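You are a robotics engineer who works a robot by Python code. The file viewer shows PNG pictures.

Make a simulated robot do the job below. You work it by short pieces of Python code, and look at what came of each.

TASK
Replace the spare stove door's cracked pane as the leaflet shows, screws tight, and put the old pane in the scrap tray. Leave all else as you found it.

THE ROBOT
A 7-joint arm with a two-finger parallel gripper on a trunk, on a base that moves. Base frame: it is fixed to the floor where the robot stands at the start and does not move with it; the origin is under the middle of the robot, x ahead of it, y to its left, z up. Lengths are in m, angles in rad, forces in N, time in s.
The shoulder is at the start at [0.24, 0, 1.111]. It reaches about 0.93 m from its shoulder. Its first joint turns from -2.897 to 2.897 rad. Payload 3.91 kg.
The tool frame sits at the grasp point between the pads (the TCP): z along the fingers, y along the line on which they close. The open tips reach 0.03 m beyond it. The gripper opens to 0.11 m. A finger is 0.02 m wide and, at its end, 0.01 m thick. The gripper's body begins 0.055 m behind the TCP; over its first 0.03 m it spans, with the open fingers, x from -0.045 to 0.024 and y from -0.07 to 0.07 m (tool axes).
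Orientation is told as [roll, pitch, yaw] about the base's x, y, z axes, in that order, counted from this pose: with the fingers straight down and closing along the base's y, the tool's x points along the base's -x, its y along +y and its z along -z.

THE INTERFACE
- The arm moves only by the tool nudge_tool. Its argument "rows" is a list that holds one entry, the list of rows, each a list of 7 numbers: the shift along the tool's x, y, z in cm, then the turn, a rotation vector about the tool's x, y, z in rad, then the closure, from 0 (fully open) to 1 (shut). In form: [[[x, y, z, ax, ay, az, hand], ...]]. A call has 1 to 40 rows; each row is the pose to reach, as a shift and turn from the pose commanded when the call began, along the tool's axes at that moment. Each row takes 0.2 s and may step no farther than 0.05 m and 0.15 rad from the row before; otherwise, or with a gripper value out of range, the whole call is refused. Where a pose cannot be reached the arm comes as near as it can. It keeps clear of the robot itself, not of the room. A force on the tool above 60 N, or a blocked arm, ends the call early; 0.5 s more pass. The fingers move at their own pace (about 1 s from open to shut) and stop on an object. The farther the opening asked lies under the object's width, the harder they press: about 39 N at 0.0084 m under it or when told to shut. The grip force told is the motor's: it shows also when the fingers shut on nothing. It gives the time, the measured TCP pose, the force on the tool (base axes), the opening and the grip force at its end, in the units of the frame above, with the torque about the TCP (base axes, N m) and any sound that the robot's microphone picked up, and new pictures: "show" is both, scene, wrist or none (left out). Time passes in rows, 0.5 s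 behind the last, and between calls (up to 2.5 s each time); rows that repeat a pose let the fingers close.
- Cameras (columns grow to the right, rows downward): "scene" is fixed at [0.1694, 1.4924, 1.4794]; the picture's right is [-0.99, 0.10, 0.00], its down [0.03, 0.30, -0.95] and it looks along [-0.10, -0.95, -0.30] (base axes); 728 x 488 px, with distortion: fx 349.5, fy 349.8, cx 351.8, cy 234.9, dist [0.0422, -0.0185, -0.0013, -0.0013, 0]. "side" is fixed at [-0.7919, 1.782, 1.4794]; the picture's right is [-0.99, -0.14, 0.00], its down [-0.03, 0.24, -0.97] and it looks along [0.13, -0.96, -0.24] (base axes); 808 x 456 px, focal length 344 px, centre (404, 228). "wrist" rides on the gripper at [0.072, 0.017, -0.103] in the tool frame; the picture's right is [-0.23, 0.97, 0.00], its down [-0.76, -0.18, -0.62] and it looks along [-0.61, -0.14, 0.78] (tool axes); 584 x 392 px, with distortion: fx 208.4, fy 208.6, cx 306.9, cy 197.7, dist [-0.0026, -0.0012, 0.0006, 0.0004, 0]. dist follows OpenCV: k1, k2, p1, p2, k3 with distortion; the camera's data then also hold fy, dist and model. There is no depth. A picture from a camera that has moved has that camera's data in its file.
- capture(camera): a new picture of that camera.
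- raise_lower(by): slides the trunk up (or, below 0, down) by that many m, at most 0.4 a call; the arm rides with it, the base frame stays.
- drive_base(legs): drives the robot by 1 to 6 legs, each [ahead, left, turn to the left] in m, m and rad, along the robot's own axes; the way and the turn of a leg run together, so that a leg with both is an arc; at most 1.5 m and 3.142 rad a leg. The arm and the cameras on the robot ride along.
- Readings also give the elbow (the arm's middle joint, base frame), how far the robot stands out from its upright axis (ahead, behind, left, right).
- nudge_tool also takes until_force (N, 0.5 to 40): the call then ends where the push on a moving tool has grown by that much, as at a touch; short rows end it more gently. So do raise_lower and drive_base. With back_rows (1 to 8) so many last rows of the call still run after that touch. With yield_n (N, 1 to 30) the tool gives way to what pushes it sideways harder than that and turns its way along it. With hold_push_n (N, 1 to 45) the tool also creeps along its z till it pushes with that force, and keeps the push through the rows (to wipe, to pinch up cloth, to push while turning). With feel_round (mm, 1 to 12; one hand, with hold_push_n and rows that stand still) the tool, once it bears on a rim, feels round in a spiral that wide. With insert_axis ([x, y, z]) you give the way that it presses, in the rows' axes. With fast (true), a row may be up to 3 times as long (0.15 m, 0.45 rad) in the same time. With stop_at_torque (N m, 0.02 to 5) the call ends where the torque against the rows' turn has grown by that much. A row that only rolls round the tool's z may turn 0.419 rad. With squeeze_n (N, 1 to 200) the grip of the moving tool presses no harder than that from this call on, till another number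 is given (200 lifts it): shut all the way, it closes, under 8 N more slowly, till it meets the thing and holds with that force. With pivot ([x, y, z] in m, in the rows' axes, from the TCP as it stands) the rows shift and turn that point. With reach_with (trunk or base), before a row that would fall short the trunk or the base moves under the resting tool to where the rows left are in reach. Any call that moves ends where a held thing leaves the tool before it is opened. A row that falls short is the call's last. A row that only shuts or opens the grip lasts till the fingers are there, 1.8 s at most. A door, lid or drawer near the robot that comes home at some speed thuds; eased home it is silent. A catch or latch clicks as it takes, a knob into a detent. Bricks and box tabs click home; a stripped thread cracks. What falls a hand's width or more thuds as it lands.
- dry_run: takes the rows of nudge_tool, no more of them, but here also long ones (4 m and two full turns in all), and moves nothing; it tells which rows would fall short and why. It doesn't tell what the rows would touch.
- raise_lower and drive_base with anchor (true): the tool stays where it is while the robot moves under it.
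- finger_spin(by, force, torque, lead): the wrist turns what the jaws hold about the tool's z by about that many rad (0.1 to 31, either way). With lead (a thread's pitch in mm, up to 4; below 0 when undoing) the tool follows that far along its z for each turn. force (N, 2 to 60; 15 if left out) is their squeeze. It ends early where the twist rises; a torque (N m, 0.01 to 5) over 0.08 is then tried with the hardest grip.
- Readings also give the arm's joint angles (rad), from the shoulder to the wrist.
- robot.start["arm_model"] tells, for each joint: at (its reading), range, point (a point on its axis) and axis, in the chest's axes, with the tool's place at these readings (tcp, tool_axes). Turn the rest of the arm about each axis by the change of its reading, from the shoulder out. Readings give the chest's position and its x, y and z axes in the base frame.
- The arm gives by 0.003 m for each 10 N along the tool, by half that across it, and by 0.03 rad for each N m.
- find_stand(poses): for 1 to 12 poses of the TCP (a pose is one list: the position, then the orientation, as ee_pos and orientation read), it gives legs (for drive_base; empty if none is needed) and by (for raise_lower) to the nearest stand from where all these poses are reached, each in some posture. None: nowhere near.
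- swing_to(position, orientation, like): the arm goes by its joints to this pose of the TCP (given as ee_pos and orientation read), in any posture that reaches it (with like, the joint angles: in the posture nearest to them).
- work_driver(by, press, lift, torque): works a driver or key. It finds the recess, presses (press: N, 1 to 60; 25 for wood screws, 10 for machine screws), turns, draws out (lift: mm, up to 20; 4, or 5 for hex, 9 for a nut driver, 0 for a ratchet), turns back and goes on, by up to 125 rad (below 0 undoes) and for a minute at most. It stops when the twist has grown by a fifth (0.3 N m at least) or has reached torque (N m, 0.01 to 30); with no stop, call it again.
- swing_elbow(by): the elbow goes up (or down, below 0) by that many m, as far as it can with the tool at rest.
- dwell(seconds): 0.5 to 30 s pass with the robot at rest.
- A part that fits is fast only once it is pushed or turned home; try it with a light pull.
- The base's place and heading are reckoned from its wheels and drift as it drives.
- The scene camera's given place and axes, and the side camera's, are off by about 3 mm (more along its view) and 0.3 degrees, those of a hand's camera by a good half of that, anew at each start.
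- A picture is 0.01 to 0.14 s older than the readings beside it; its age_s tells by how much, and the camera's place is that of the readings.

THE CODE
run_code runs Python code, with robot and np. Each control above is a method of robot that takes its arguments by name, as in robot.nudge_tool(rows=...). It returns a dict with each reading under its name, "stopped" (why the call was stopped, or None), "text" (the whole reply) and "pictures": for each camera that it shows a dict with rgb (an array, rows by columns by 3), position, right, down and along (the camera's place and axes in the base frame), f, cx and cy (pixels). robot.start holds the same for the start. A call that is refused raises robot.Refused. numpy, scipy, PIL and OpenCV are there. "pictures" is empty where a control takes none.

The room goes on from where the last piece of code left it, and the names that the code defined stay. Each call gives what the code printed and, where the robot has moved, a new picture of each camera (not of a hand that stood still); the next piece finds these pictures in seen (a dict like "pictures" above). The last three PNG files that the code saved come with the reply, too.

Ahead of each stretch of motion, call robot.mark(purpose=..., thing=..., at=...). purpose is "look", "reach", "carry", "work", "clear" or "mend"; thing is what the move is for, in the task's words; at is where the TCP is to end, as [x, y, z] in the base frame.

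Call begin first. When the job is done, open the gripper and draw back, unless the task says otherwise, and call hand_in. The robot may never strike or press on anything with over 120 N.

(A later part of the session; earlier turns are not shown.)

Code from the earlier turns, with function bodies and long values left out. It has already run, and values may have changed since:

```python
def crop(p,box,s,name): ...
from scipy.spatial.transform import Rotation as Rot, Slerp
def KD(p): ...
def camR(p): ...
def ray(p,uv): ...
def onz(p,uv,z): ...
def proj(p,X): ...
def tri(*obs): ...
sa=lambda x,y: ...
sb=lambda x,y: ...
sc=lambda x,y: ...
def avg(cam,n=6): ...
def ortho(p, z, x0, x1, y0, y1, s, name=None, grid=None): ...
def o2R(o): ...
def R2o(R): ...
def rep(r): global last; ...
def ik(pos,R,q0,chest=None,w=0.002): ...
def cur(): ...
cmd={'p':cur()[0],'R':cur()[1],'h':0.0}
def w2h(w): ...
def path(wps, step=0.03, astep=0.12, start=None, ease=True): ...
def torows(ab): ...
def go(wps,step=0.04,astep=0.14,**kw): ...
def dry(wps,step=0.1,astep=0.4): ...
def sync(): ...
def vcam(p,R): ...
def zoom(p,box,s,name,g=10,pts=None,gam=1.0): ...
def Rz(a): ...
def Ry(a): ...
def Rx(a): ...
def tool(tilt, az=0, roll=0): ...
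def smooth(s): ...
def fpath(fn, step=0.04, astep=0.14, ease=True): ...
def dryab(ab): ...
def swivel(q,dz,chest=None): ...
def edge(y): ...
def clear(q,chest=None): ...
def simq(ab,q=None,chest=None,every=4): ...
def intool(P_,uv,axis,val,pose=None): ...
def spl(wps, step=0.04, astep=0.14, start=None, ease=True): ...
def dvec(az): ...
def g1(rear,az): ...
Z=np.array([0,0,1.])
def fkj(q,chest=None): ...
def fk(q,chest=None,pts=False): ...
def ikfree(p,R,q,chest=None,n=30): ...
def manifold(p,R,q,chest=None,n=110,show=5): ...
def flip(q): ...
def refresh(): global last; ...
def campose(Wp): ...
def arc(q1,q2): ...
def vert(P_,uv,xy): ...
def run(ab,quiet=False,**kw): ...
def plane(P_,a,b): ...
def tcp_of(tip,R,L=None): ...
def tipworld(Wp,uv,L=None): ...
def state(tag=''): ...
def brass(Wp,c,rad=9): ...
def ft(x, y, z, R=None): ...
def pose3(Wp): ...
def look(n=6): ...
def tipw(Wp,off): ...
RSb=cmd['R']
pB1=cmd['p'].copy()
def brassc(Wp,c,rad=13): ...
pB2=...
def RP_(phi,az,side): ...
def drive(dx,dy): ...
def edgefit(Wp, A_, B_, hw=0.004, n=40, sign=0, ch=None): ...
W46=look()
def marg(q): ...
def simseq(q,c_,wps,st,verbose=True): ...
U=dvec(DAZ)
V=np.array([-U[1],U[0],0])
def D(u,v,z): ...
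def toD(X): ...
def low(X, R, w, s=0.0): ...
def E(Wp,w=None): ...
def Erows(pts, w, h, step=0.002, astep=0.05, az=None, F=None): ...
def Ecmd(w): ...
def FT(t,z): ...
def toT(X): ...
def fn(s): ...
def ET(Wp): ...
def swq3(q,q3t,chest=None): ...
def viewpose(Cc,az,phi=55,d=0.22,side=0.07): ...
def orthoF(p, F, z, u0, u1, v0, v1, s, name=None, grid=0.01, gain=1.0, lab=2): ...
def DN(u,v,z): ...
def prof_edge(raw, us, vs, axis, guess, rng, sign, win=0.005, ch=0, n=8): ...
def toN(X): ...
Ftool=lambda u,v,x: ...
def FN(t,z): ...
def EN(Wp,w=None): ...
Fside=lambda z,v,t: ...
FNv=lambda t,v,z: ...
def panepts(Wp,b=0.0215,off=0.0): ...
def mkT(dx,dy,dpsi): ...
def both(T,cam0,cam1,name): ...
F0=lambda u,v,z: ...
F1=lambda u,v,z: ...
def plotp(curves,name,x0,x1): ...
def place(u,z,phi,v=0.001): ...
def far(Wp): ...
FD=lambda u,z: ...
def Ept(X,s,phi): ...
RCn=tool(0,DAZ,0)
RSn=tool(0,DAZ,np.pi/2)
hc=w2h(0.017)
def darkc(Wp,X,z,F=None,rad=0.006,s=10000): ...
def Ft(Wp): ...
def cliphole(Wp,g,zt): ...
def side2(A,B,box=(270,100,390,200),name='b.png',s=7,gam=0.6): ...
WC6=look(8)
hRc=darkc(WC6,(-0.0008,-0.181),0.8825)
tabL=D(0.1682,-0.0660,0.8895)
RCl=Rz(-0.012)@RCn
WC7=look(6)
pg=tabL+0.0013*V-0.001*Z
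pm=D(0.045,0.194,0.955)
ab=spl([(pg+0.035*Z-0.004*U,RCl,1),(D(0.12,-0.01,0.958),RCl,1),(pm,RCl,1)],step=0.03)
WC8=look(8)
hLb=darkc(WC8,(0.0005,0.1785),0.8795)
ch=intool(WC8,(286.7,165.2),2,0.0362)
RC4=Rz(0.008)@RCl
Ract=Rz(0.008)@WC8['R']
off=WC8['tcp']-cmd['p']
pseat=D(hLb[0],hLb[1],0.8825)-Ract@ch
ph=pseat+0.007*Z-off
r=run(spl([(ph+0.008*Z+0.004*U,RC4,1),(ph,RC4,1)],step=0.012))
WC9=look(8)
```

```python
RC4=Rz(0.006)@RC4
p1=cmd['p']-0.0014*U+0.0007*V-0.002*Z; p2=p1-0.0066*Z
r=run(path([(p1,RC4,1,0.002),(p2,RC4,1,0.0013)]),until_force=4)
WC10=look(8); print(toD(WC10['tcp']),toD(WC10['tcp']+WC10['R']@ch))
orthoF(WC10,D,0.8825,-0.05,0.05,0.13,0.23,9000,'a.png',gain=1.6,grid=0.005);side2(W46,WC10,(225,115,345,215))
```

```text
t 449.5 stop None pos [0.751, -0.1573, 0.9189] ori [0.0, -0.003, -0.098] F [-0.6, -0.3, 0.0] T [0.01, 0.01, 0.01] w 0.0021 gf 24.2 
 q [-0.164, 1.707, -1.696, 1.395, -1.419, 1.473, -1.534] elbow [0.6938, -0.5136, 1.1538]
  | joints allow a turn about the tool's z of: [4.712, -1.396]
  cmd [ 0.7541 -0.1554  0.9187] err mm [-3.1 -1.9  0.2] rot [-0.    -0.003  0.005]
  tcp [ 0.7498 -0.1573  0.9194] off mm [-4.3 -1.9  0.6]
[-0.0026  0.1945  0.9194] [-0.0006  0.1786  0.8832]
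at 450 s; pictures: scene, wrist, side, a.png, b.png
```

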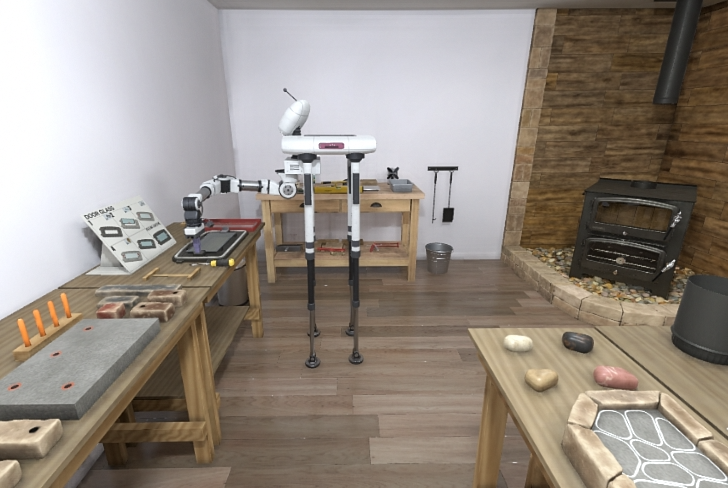

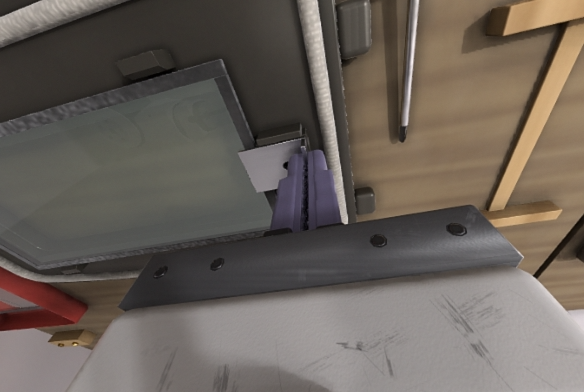

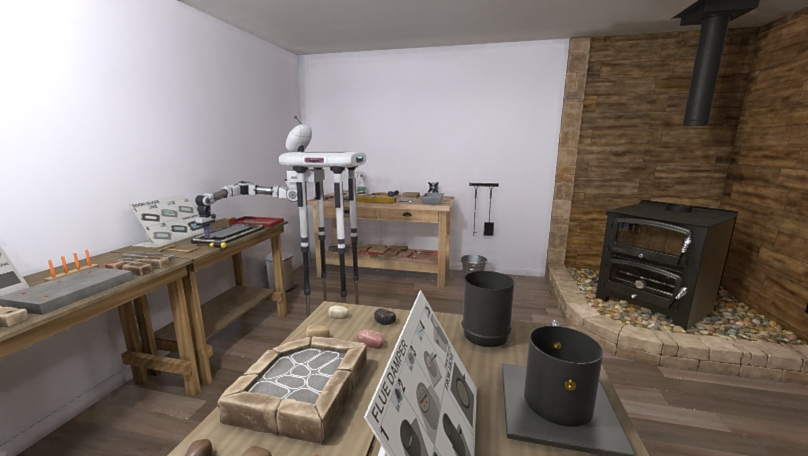

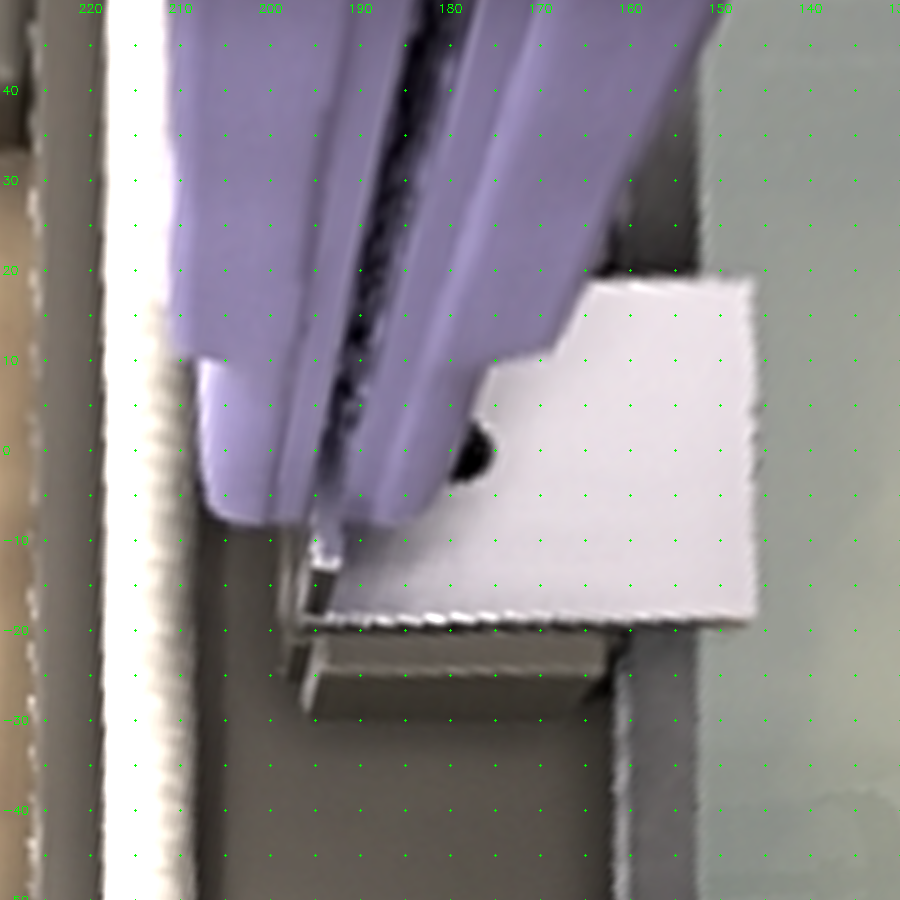

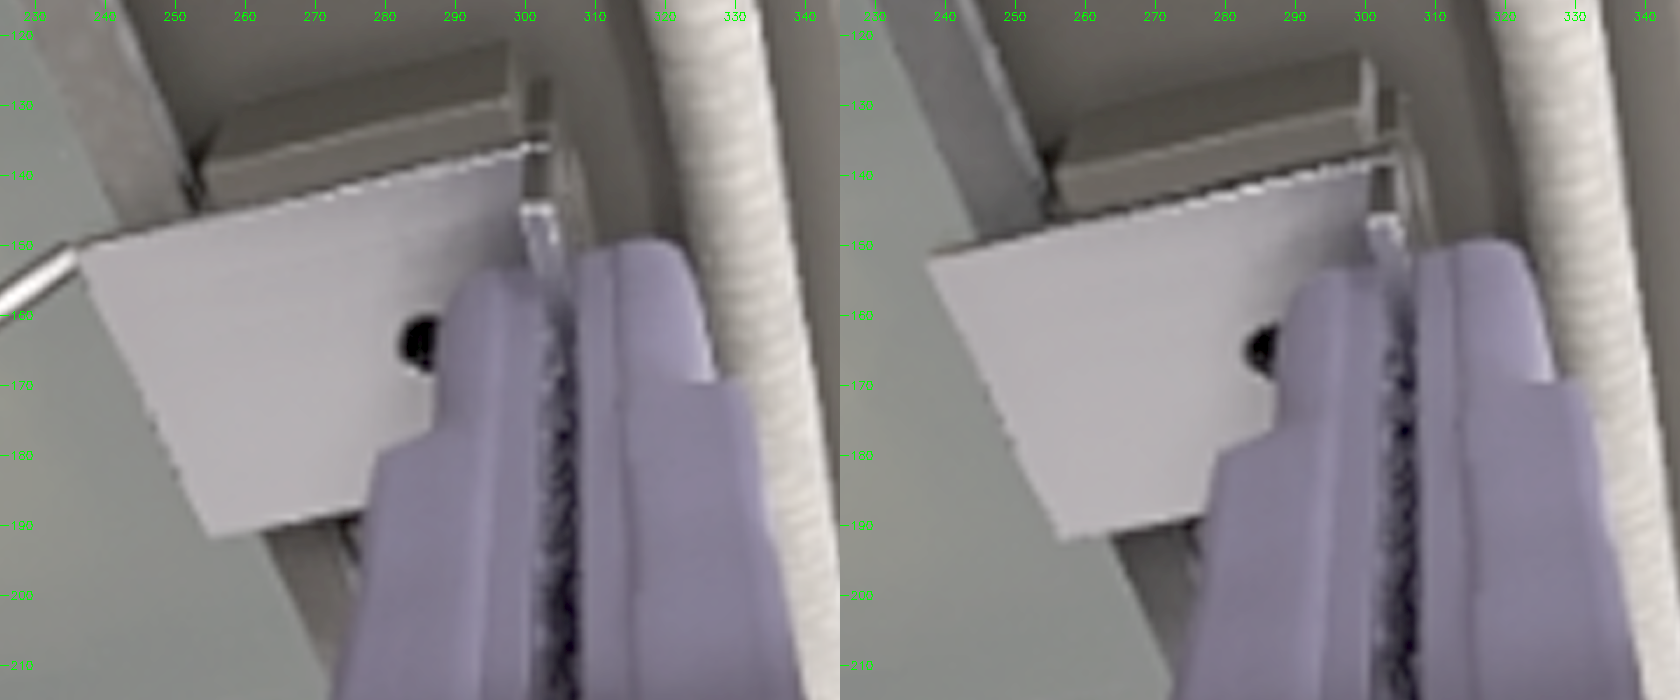

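```python
p1=cmd['p']+0.0005*V-0.0003*U-0.001*Z
hs=w2h(0.017)
ab=[(p1,RC4,1),(p1,RC4,w2h(0.008)),(p1,RC4,hc)]
Rmid=Rz(-0.25)@RC4
ab+=spl([(p1+0.02*Z,RC4,hc),(p1+0.04*Z+0.03*U-0.04*V,Rmid,hs)],step=0.02,start=ab[-1])
robot.mark(purpose='clear',thing='clip',at=[float(x) for x in ab[-1][0]])
r=run(ab)
WC11=look(8)
orthoF(WC11,D,0.8825,-0.05,0.05,0.13,0.23,9000,'a.png',gain=1.3,grid=0.005)
hLc=darkc(WC11,(0,0.179),0.8825); print(hLc)
print(Rot.from_matrix(RSn@RCn.T).as_rotvec(), pB1,pB2,Rot.from_matrix(RSb@RSn.T).as_rotvec())
```

```text
t 451.9 stop None pos [0.7753, -0.2008, 0.9573] ori [0.001, -0.005, -0.345] F [-0.2, 0.1, 0.1] T [-0.03, 0.03, 0.01] w 0.0168 gf 0.1 
 q [-0.051, 1.768, -1.66, 1.447, -1.368, 1.508, -1.346] elbow [0.6936, -0.5518, 1.1749]
  | joints allow a turn about the tool's z of: [4.538, -1.571]
  cmd [ 0.7795 -0.1978  0.9577] err mm [-4.2 -3.  -0.4] rot [-0.001 -0.005  0.008]
  tcp [ 0.7741 -0.2001  0.9574] off mm [-5.3 -2.3 -0.4]
[-0.0002  0.1798  0.0065]
[ 0.      0.     -1.5708] [ 1.0162 -0.7639  0.9006] [ 1.0122 -0.8022  0.9008] [0.0034 0.0003 0.0154]
at 452 s; pictures: scene, wrist, side, a.png
```

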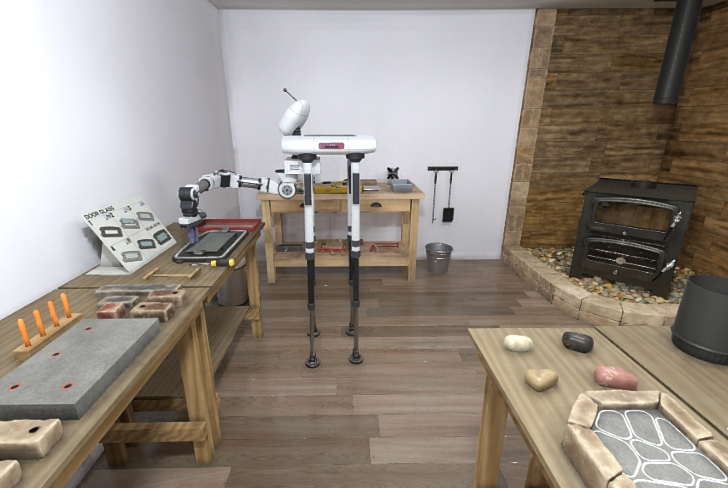

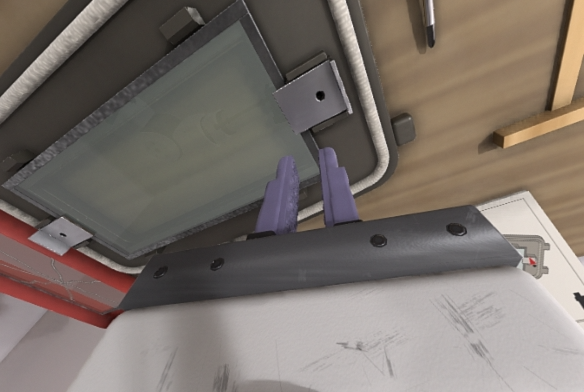

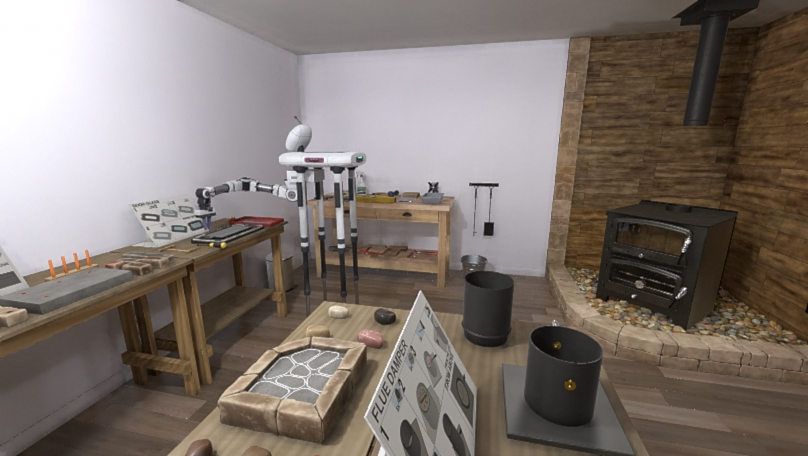

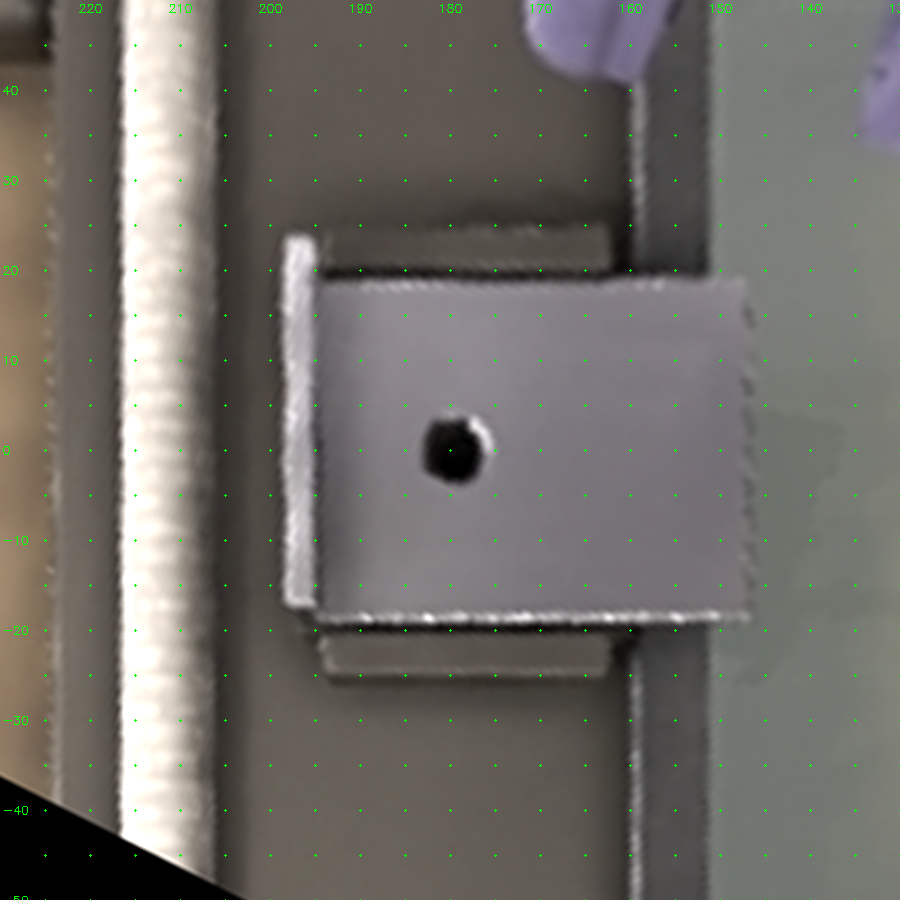

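```python
ph=np.array([1.014,-0.770,0.93])
ab=spl([(np.array([0.86,-0.5,0.975]),Rz(-1.0)@RCn,hs),(ph+np.array([-0.01,0.015,0.025]),RSn,hs),(ph,RSn,hs)],step=0.045)
simq(ab,every=0); dryab(ab)
robot.mark(purpose='reach',thing='screw',at=[1.014,-0.770,0.9006])
r=run(ab)
WB1=look(8)
W_=lambda x,y,z:np.array([x,y,z],float)
orthoF(WB1,W_,0.872,0.98,1.05,-0.84,-0.74,10000,'a.png',gain=1.2,grid=0.005)
m=zoom(WB1,(250,110,370,220),8,'b.png',10,None,0.7)
```

```text
15 [ 0.6   1.68 -1.75  0.76 -1.36  1.53 -1.35] 0.0 elbow [ 0.652 -0.778  1.144] clr 0.199
min clr 0.199
16 rows: every row is in reach
t 455.7 stop None pos [1.0155, -0.7693, 0.9296] ori [0.004, 0.0, -1.67] F [0.4, 0.8, -0.4] T [0.01, -0.04, 0.01] w 0.0168 gf 0.1 
 q [0.599, 1.679, -1.744, 0.768, -1.372, 1.527, -1.351] elbow [0.6541, -0.7778, 1.142]
  | joints allow a turn about the tool's z of: [4.363, -1.571]
  cmd [ 1.014 -0.77   0.93 ] err mm [ 1.5  0.7 -0.4] rot [-0.    -0.004  0.006]
  tcp [ 1.0147 -0.7687  0.93  ] off mm [ 0.7  1.3 -0. ]
at 456 s; pictures: scene, wrist, side, a.png, b.png
```

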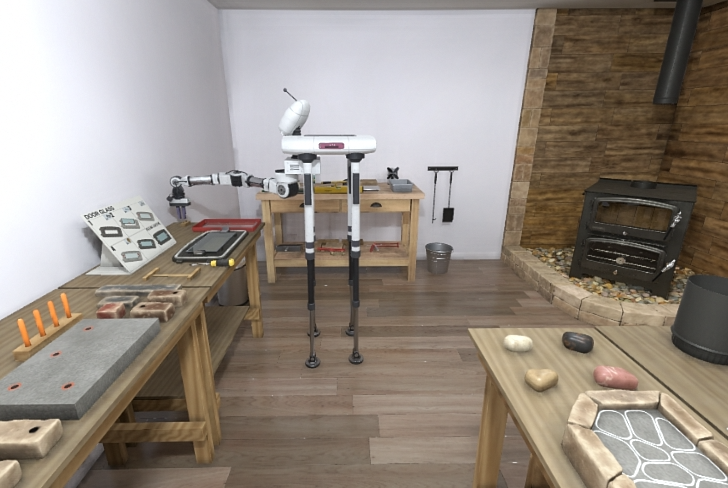

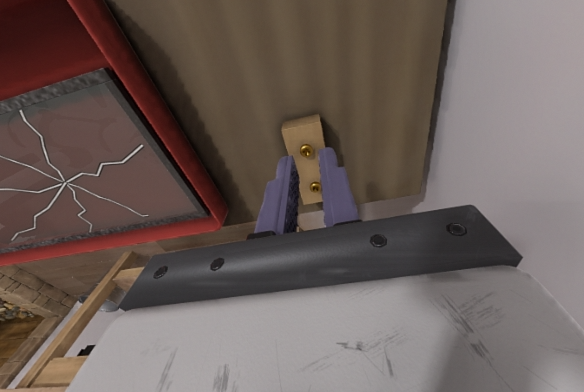

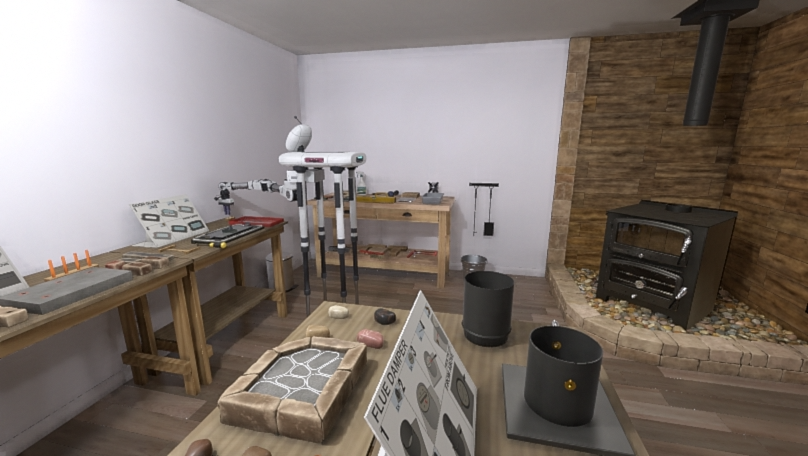

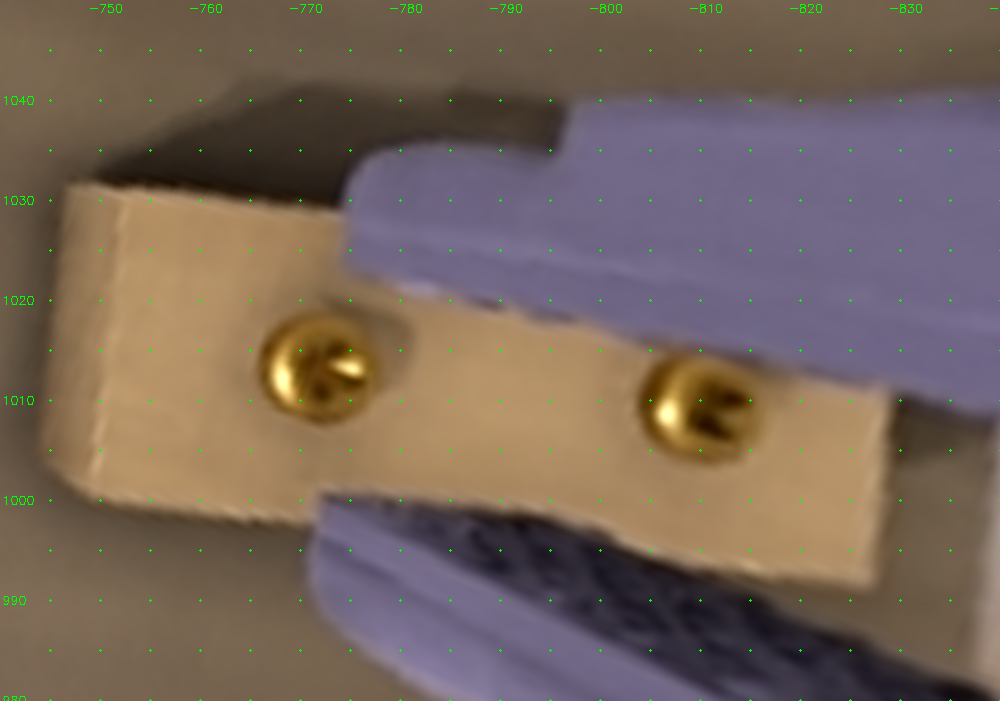

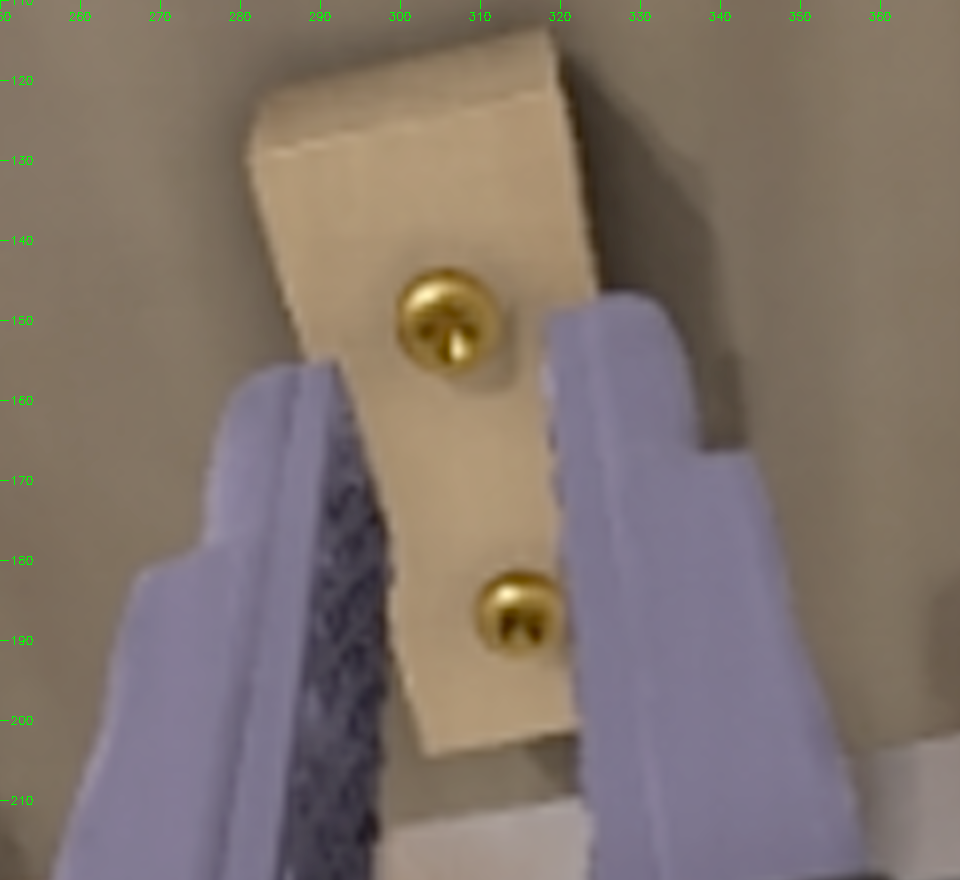

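```python
s1=np.array([1.0132,-0.7718,0.872]); s2=np.array([1.0094,-0.810,0.872])
pg=np.array([1.0121,-0.7732,0.8995])
r=run(path([(pg+0.006*Z,RSn,hs,0.005),(pg,RSn,hs,0.0015)]),until_force=3)
WB2=look(8)
m=zoom(WB2,(270,130,350,210),10,'b.png',10,np.array([WB2['tcp']+WB2['R']@np.array([0,0.0003,0.028])]),0.7)
```

```text
t 457.9 stop None pos [1.0138, -0.7722, 0.9002] ori [0.004, 0.0, -1.67] F [0.0, -1.1, -0.1] T [-0.04, 0.03, 0.0] w 0.0168 gf 0.1 
 q [0.614, 1.642, -1.759, 0.787, -1.388, 1.485, -1.346] elbow [0.6525, -0.7869, 1.1272]
  | joints allow a turn about the tool's z of: [4.363, -1.571]
  cmd [ 1.0121 -0.7732  0.8995] err mm [1.7 1.  0.7] rot [-0.    -0.004  0.006]
  tcp [ 1.0128 -0.7726  0.901 ] off mm [0.7 0.6 1.5]
at 458 s; pictures: scene, wrist, side, b.png
```

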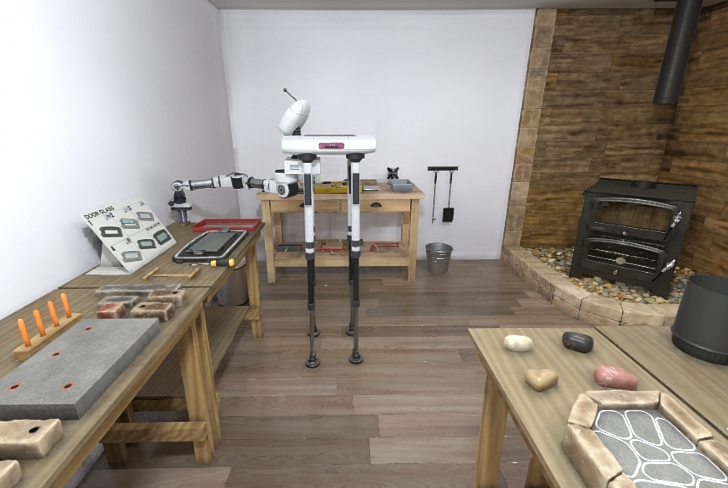

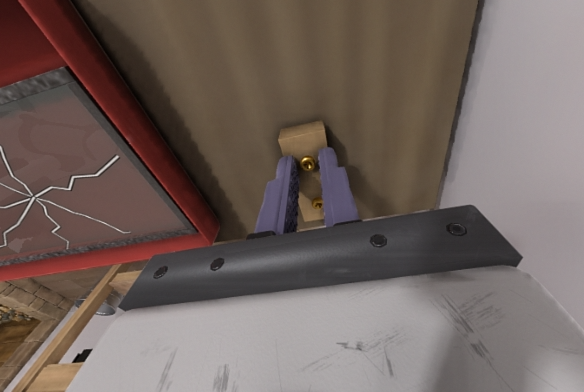

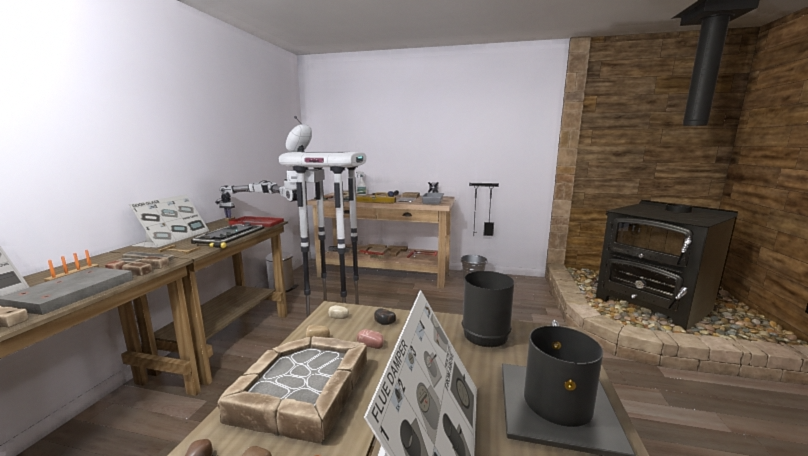

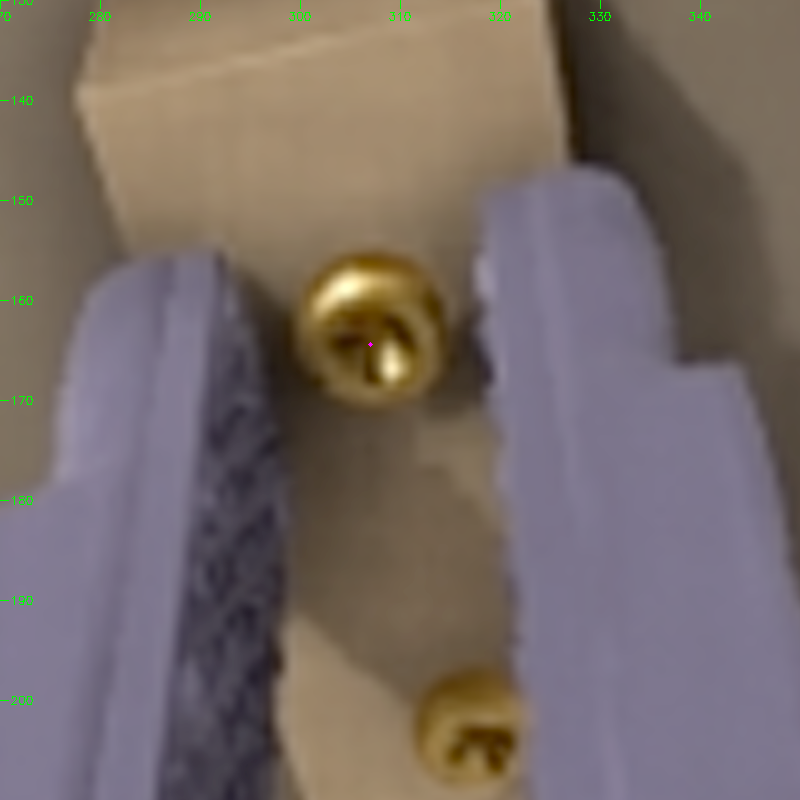

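```python
r=run(path([(cmd['p']-0.002*Z,RSn,hs,0.0007)]),until_force=2.5)
pg=cmd['p'].copy()
r=run([(pg,RSn,1.0)],squeeze_n=18)
WB3=look(6)
assert 0.007<r['grip_width']<0.013
robot.mark(purpose='carry',thing='screw',at=[float(x) for x in D(0,0.179,0.917)])
r=run(path([(pg+0.016*Z,RSn,1,0.004),(pg+0.035*Z,RSn,1,0.01)]))
WB4=look(8)
side2(WB3,WB4,(270,125,350,205),s=10,gam=0.7)
```

```text
t 459.3 stop stopped in row 3: the force on the tool changed by as much as was asked; the commanded pose now lies on the row's line, as far along as the tool got pos [1.0137, -0.7733, 0.9] ori [0.004, 0.0, -1.67] F [0.1, 0.2, 0.1] T [0.0, -0.02, 0.01] w 0.0168 gf 0.0 
 q [0.613, 1.641, -1.759, 0.785, -1.389, 1.485, -1.347] elbow [0.6531, -0.7829, 1.1297]
  | joints allow a turn about the tool's z of: [4.363, -1.571]
  | stopped in row 3: the force on the tool changed by as much as was asked; the commanded pose now lies on the row's line, as far along as the tool got
  cmd [ 1.0121 -0.7732  0.8995] err mm [ 1.6 -0.1  0.5] rot [-0.    -0.004  0.006]
t 460.4 stop None pos [1.0137, -0.7733, 0.9] ori [0.004, 0.0, -1.67] F [0.1, 0.0, -0.2] T [0.01, 0.01, -0.01] w 0.0099 gf 19.7 
 q [0.613, 1.641, -1.759, 0.787, -1.389, 1.485, -1.347] elbow [0.6531, -0.7829, 1.1297]
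  | mean force: [0.19, 0.09, 0.11]
  | joints allow a turn about the tool's z of: [4.363, -1.571]
  cmd [ 1.0121 -0.7732  0.8995] err mm [ 1.6 -0.1  0.5] rot [-0.    -0.004  0.006]
  tcp [ 1.0128 -0.7723  0.9001] off mm [0.7 0.9 0.6]
t 462.1 stop None pos [1.0127, -0.7749, 0.9339] ori [0.006, 0.0, -1.67] F [0.3, -0.3, 0.6] T [0.06, 0.0, -0.01] w 0.0099 gf 20.3 
 q [0.609, 1.686, -1.74, 0.771, -1.37, 1.532, -1.356] elbow [0.6507, -0.7829, 1.1476]
  | joints allow a turn about the tool's z of: [4.363, -1.571]
  cmd [ 1.0121 -0.7732  0.9345] err mm [ 0.6 -1.7 -0.6] rot [-0.001 -0.006  0.006]
  tcp [ 1.0129 -0.7741  0.9342] off mm [ 0.8 -0.9 -0.3]
at 462 s; pictures: scene, wrist, side, b.png
```

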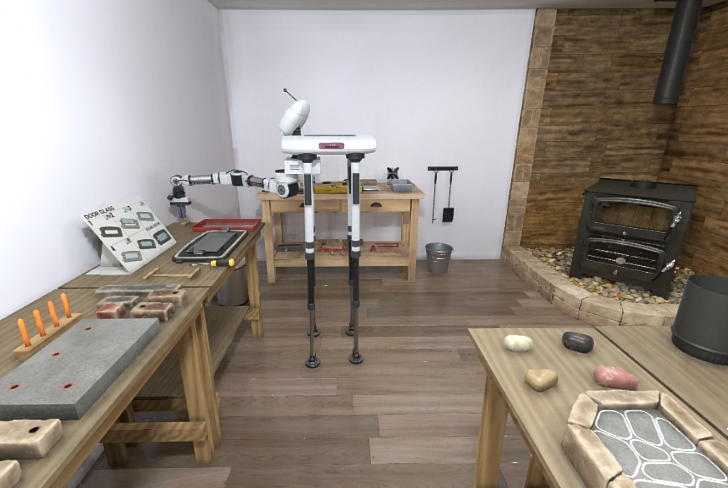

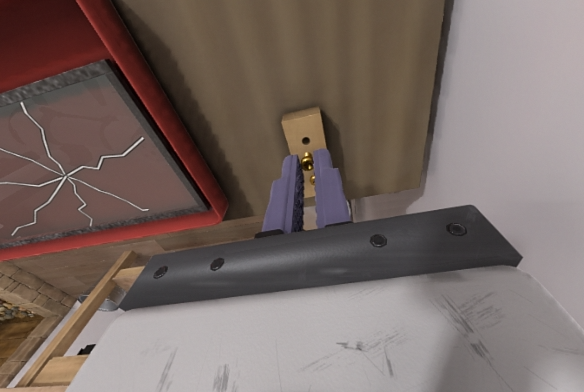

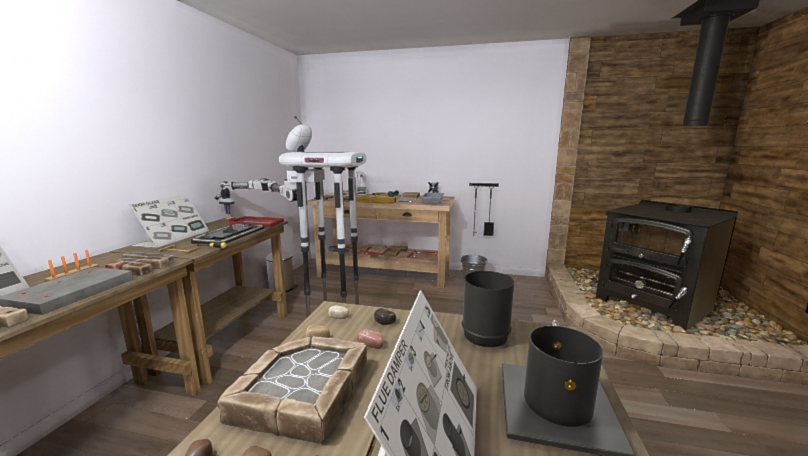

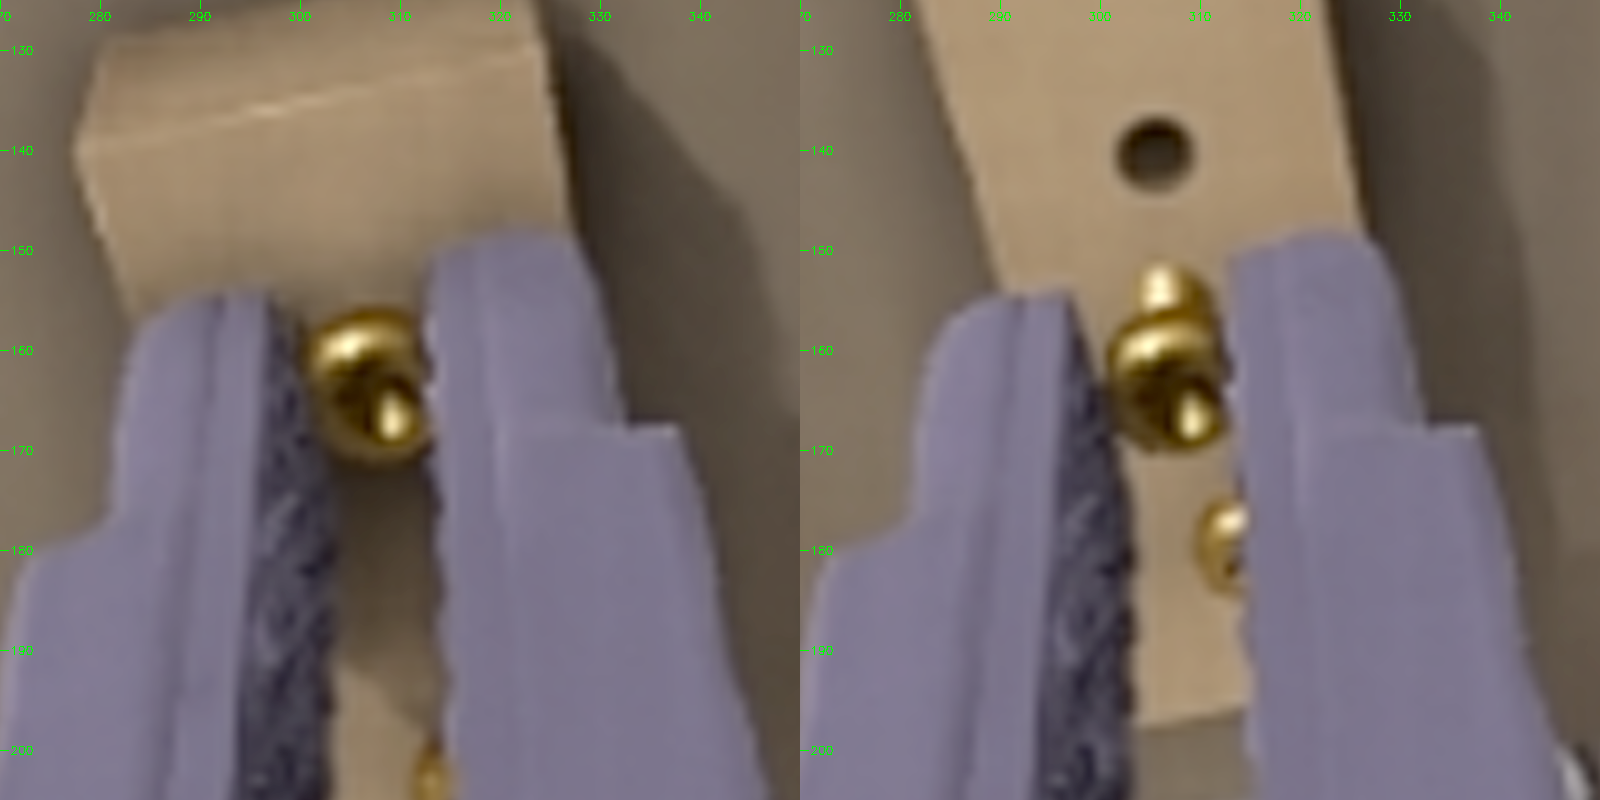

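```python
tp=intool(WB4,(306.9,154.6),2,0.042); hd=intool(WB4,(307.5,163.3),2,0.0285); print(tp,hd)
HLc=D(-0.0001,0.1788,0.8825)
ph=HLc-RSn@tp+0.016*Z+np.array([0.0035,0.001,0])
ab=spl([(np.array([0.96,-0.69,0.972]),RSn,1),(np.array([0.83,-0.43,0.98]),RSn,1),(ph+np.array([0.003,-0.012,0.022]),RSn,1),(ph,RSn,1)],step=0.04)
simq(ab,every=0); dryab(ab)
r=run(ab)
WB5=look(8); print(toD(WB5['tcp']+WB5['R']@tp))
orthoF(WB5,D,0.8825,-0.04,0.04,0.14,0.22,11000,'a.png',gain=1.3,grid=0.005)
m=zoom(WB5,(270,115,350,195),10,'b.png',10,None,0.7)
```

```text
[0.0005 0.0004 0.042 ] [0.0005 0.0008 0.0285]
17 [-0.13  1.81 -1.75  1.43 -1.31  1.43  0.02] 0.0 elbow [ 0.689 -0.526  1.188] clr 0.216
min clr 0.205
18 rows: every row is in reach
t 466.2 stop None pos [0.749, -0.1749, 0.94] ori [0.004, -0.002, -1.67] F [0.3, -0.2, 0.3] T [-0.01, 0.03, -0.01] w 0.0099 gf 20.4 
 q [-0.12, 1.805, -1.749, 1.456, -1.318, 1.429, 0.033] elbow [0.6907, -0.5313, 1.1862]
  | joints allow a turn about the tool's z of: [3.142, -2.967]
  cmd [ 0.7537 -0.1727  0.9405] err mm [-4.7 -2.2 -0.5] rot [-0.002 -0.004  0.006]
  tcp [ 0.7484 -0.1749  0.9391] off mm [-5.3 -2.2 -1.4]
[-0.0016  0.1774  0.8971]
at 466 s; pictures: scene, wrist, side, a.png, b.png
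```

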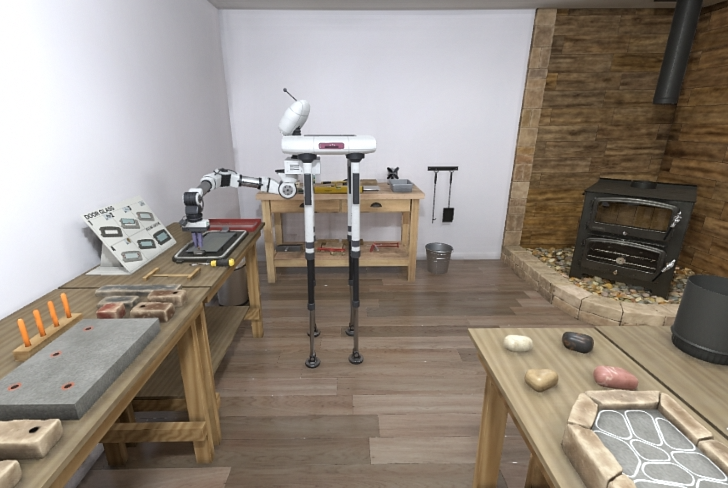

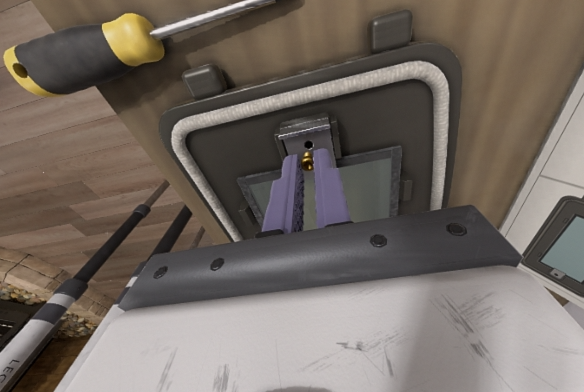

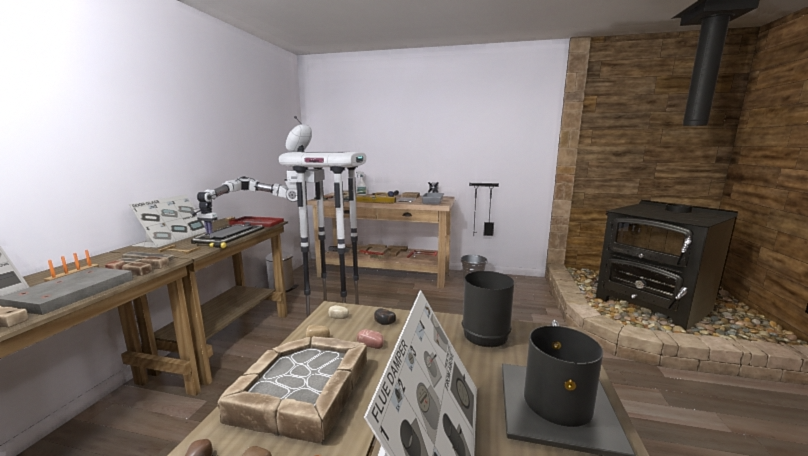

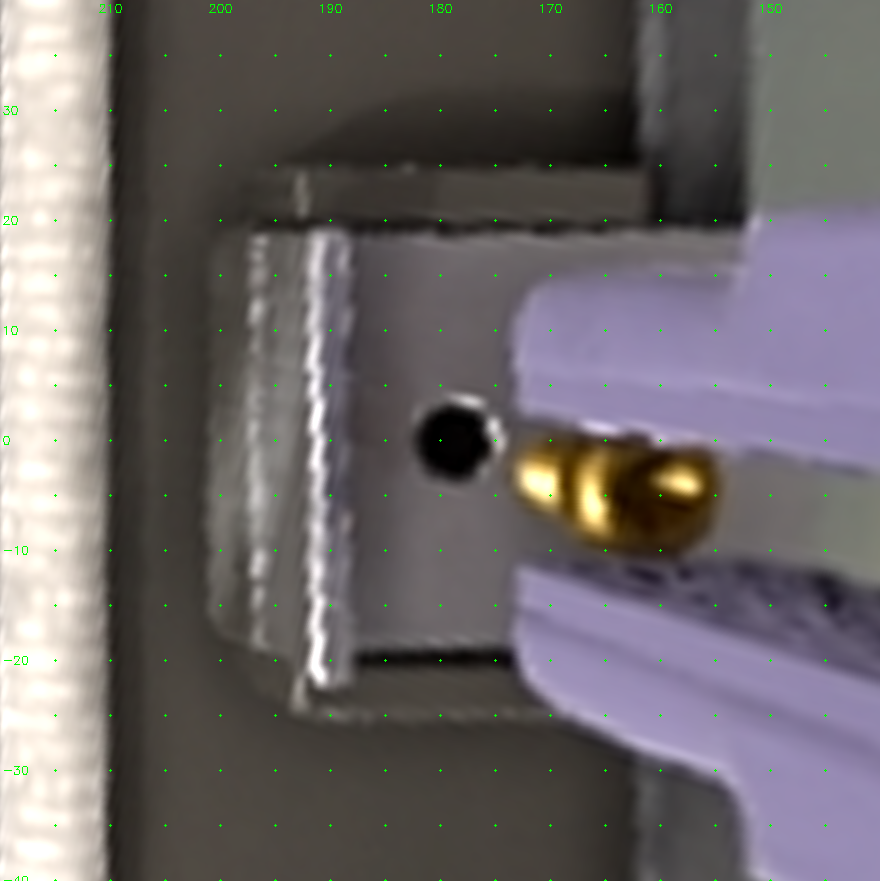

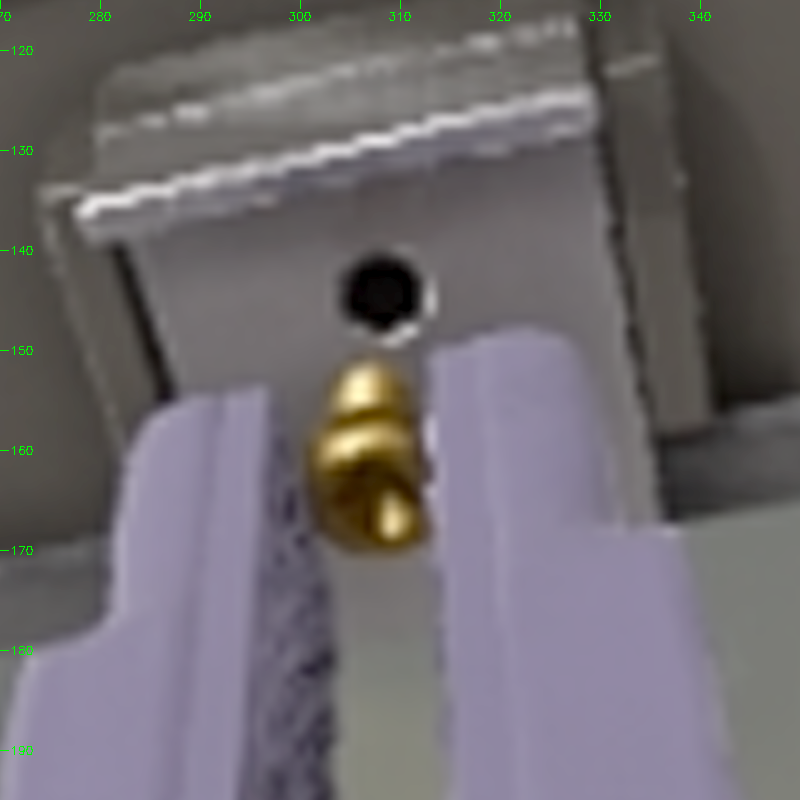

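```python
p1=cmd['p']+0.0016*U+0.0006*V-0.012*Z
r=run(path([(p1,RSn,1,0.004)]))
WB6=look(8); tipd=toD(WB6['tcp']+WB6['R']@tp); print(tipd)
orthoF(WB6,D,0.8825,-0.04,0.04,0.14,0.22,11000,'a.png',gain=1.3,grid=0.005);
```

```text
t 467.3 stop None pos [0.7515, -0.1731, 0.9277] ori [0.004, 0.0, -1.67] F [-0.3, -0.4, -0.5] T [-0.05, 0.03, -0.01] w 0.0099 gf 20.0 
 q [-0.126, 1.789, -1.761, 1.447, -1.332, 1.414, 0.026] elbow [0.6904, -0.5297, 1.1818]
  | joints allow a turn about the tool's z of: [3.142, -2.967]
  cmd [ 0.7554 -0.1723  0.9285] err mm [-3.9 -0.8 -0.8] rot [-0.    -0.004  0.006]
  tcp [ 0.7513 -0.1735  0.9279] off mm [-4.1 -1.2 -0.6]
[0.0011 0.1791 0.8859]
at 467 s; pictures: scene, wrist, side, a.png
```

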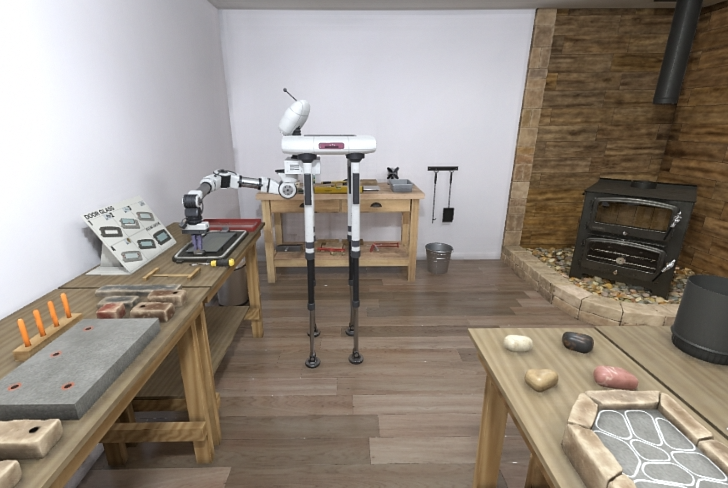

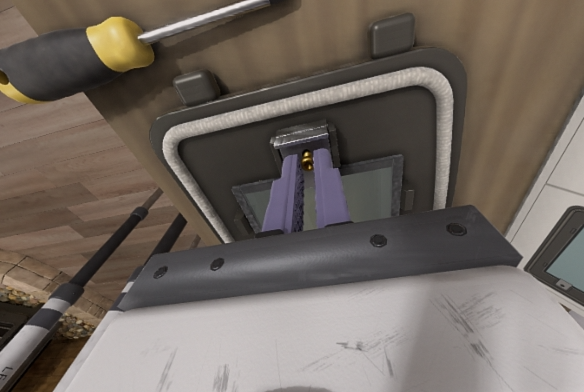

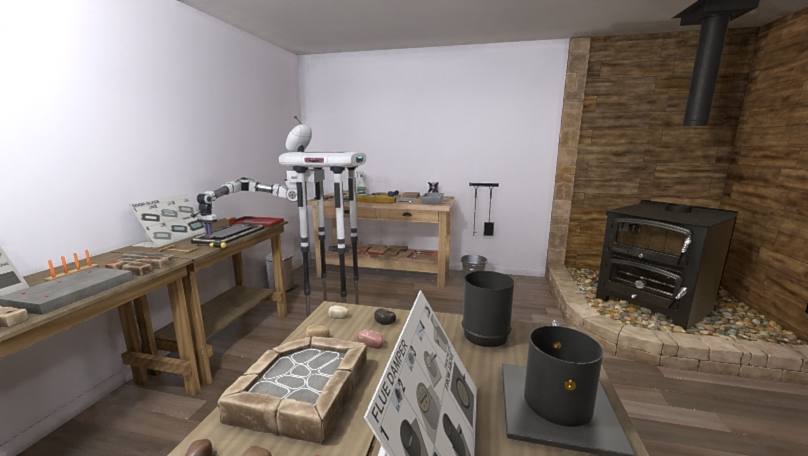

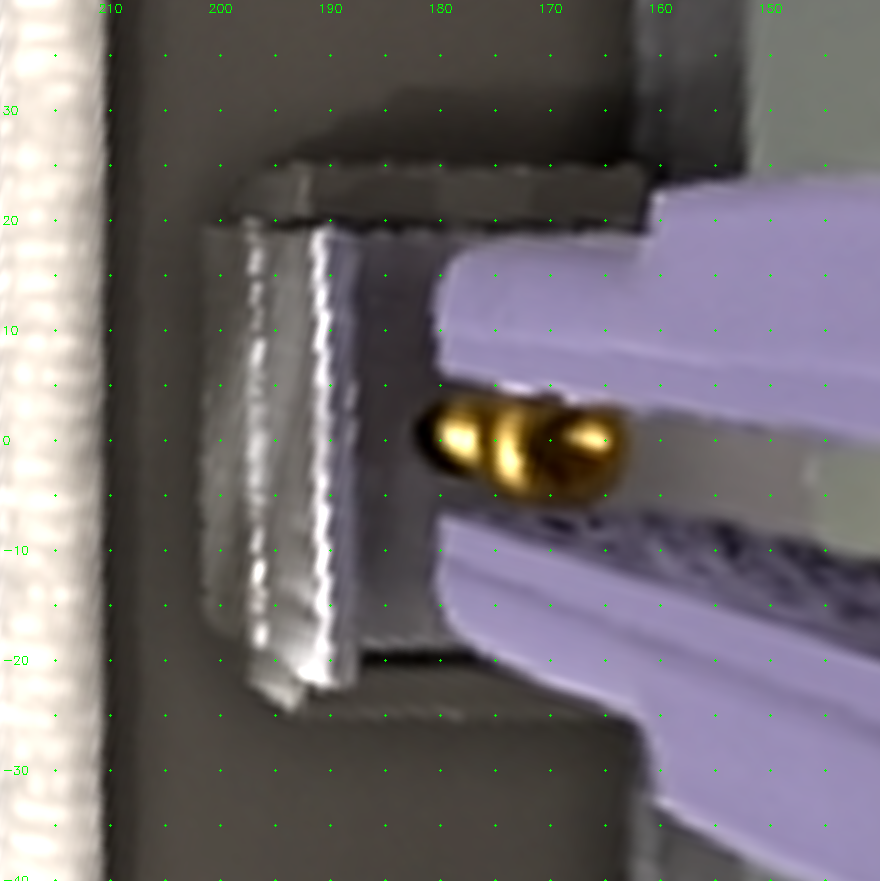

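```python
p1=cmd['p']-0.0007*U-0.0008*V-0.002*Z
r=run(path([(p1,RSn,1,0.002),(p1-0.0115*Z,RSn,1,0.0012)]),until_force=2.5)
WB7=look(8); tipd=toD(WB7['tcp']+WB7['R']@tp); print(tipd)
orthoF(WB7,D,0.8825,-0.04,0.04,0.14,0.22,11000,'a.png',gain=1.6,grid=0.005);side2(WB6,WB7,(270,125,350,205),s=10,gam=0.6)
```

```text
t 470.1 stop stopped in row 11: the force on the tool changed by as much as was asked; the commanded pose now lies on the row's line, as far along as the tool got pos [0.7494, -0.1754, 0.9159] ori [0.002, 0.0, -1.668] F [-3.0, 0.1, 0.1] T [0.0, 0.08, 0.01] w 0.0099 gf 20.1 
 q [-0.124, 1.775, -1.773, 1.456, -1.342, 1.398, 0.031] elbow [0.6925, -0.5272, 1.1759]
  | joints allow a turn about the tool's z of: [3.142, -2.967]
  | stopped in row 11: the force on the tool changed by as much as was asked; the commanded pose now lies on the row's line, as far along as the tool got
  cmd [ 0.7546 -0.173   0.9159] err mm [-5.2 -2.4 -0. ] rot [-0.    -0.002  0.008]
  tcp [ 0.7495 -0.1753  0.9165] off mm [-5.1 -2.3  0.6]
[-0.0005  0.1771  0.8745]
at 470 s; pictures: scene, wrist, side, a.png, b.png
```

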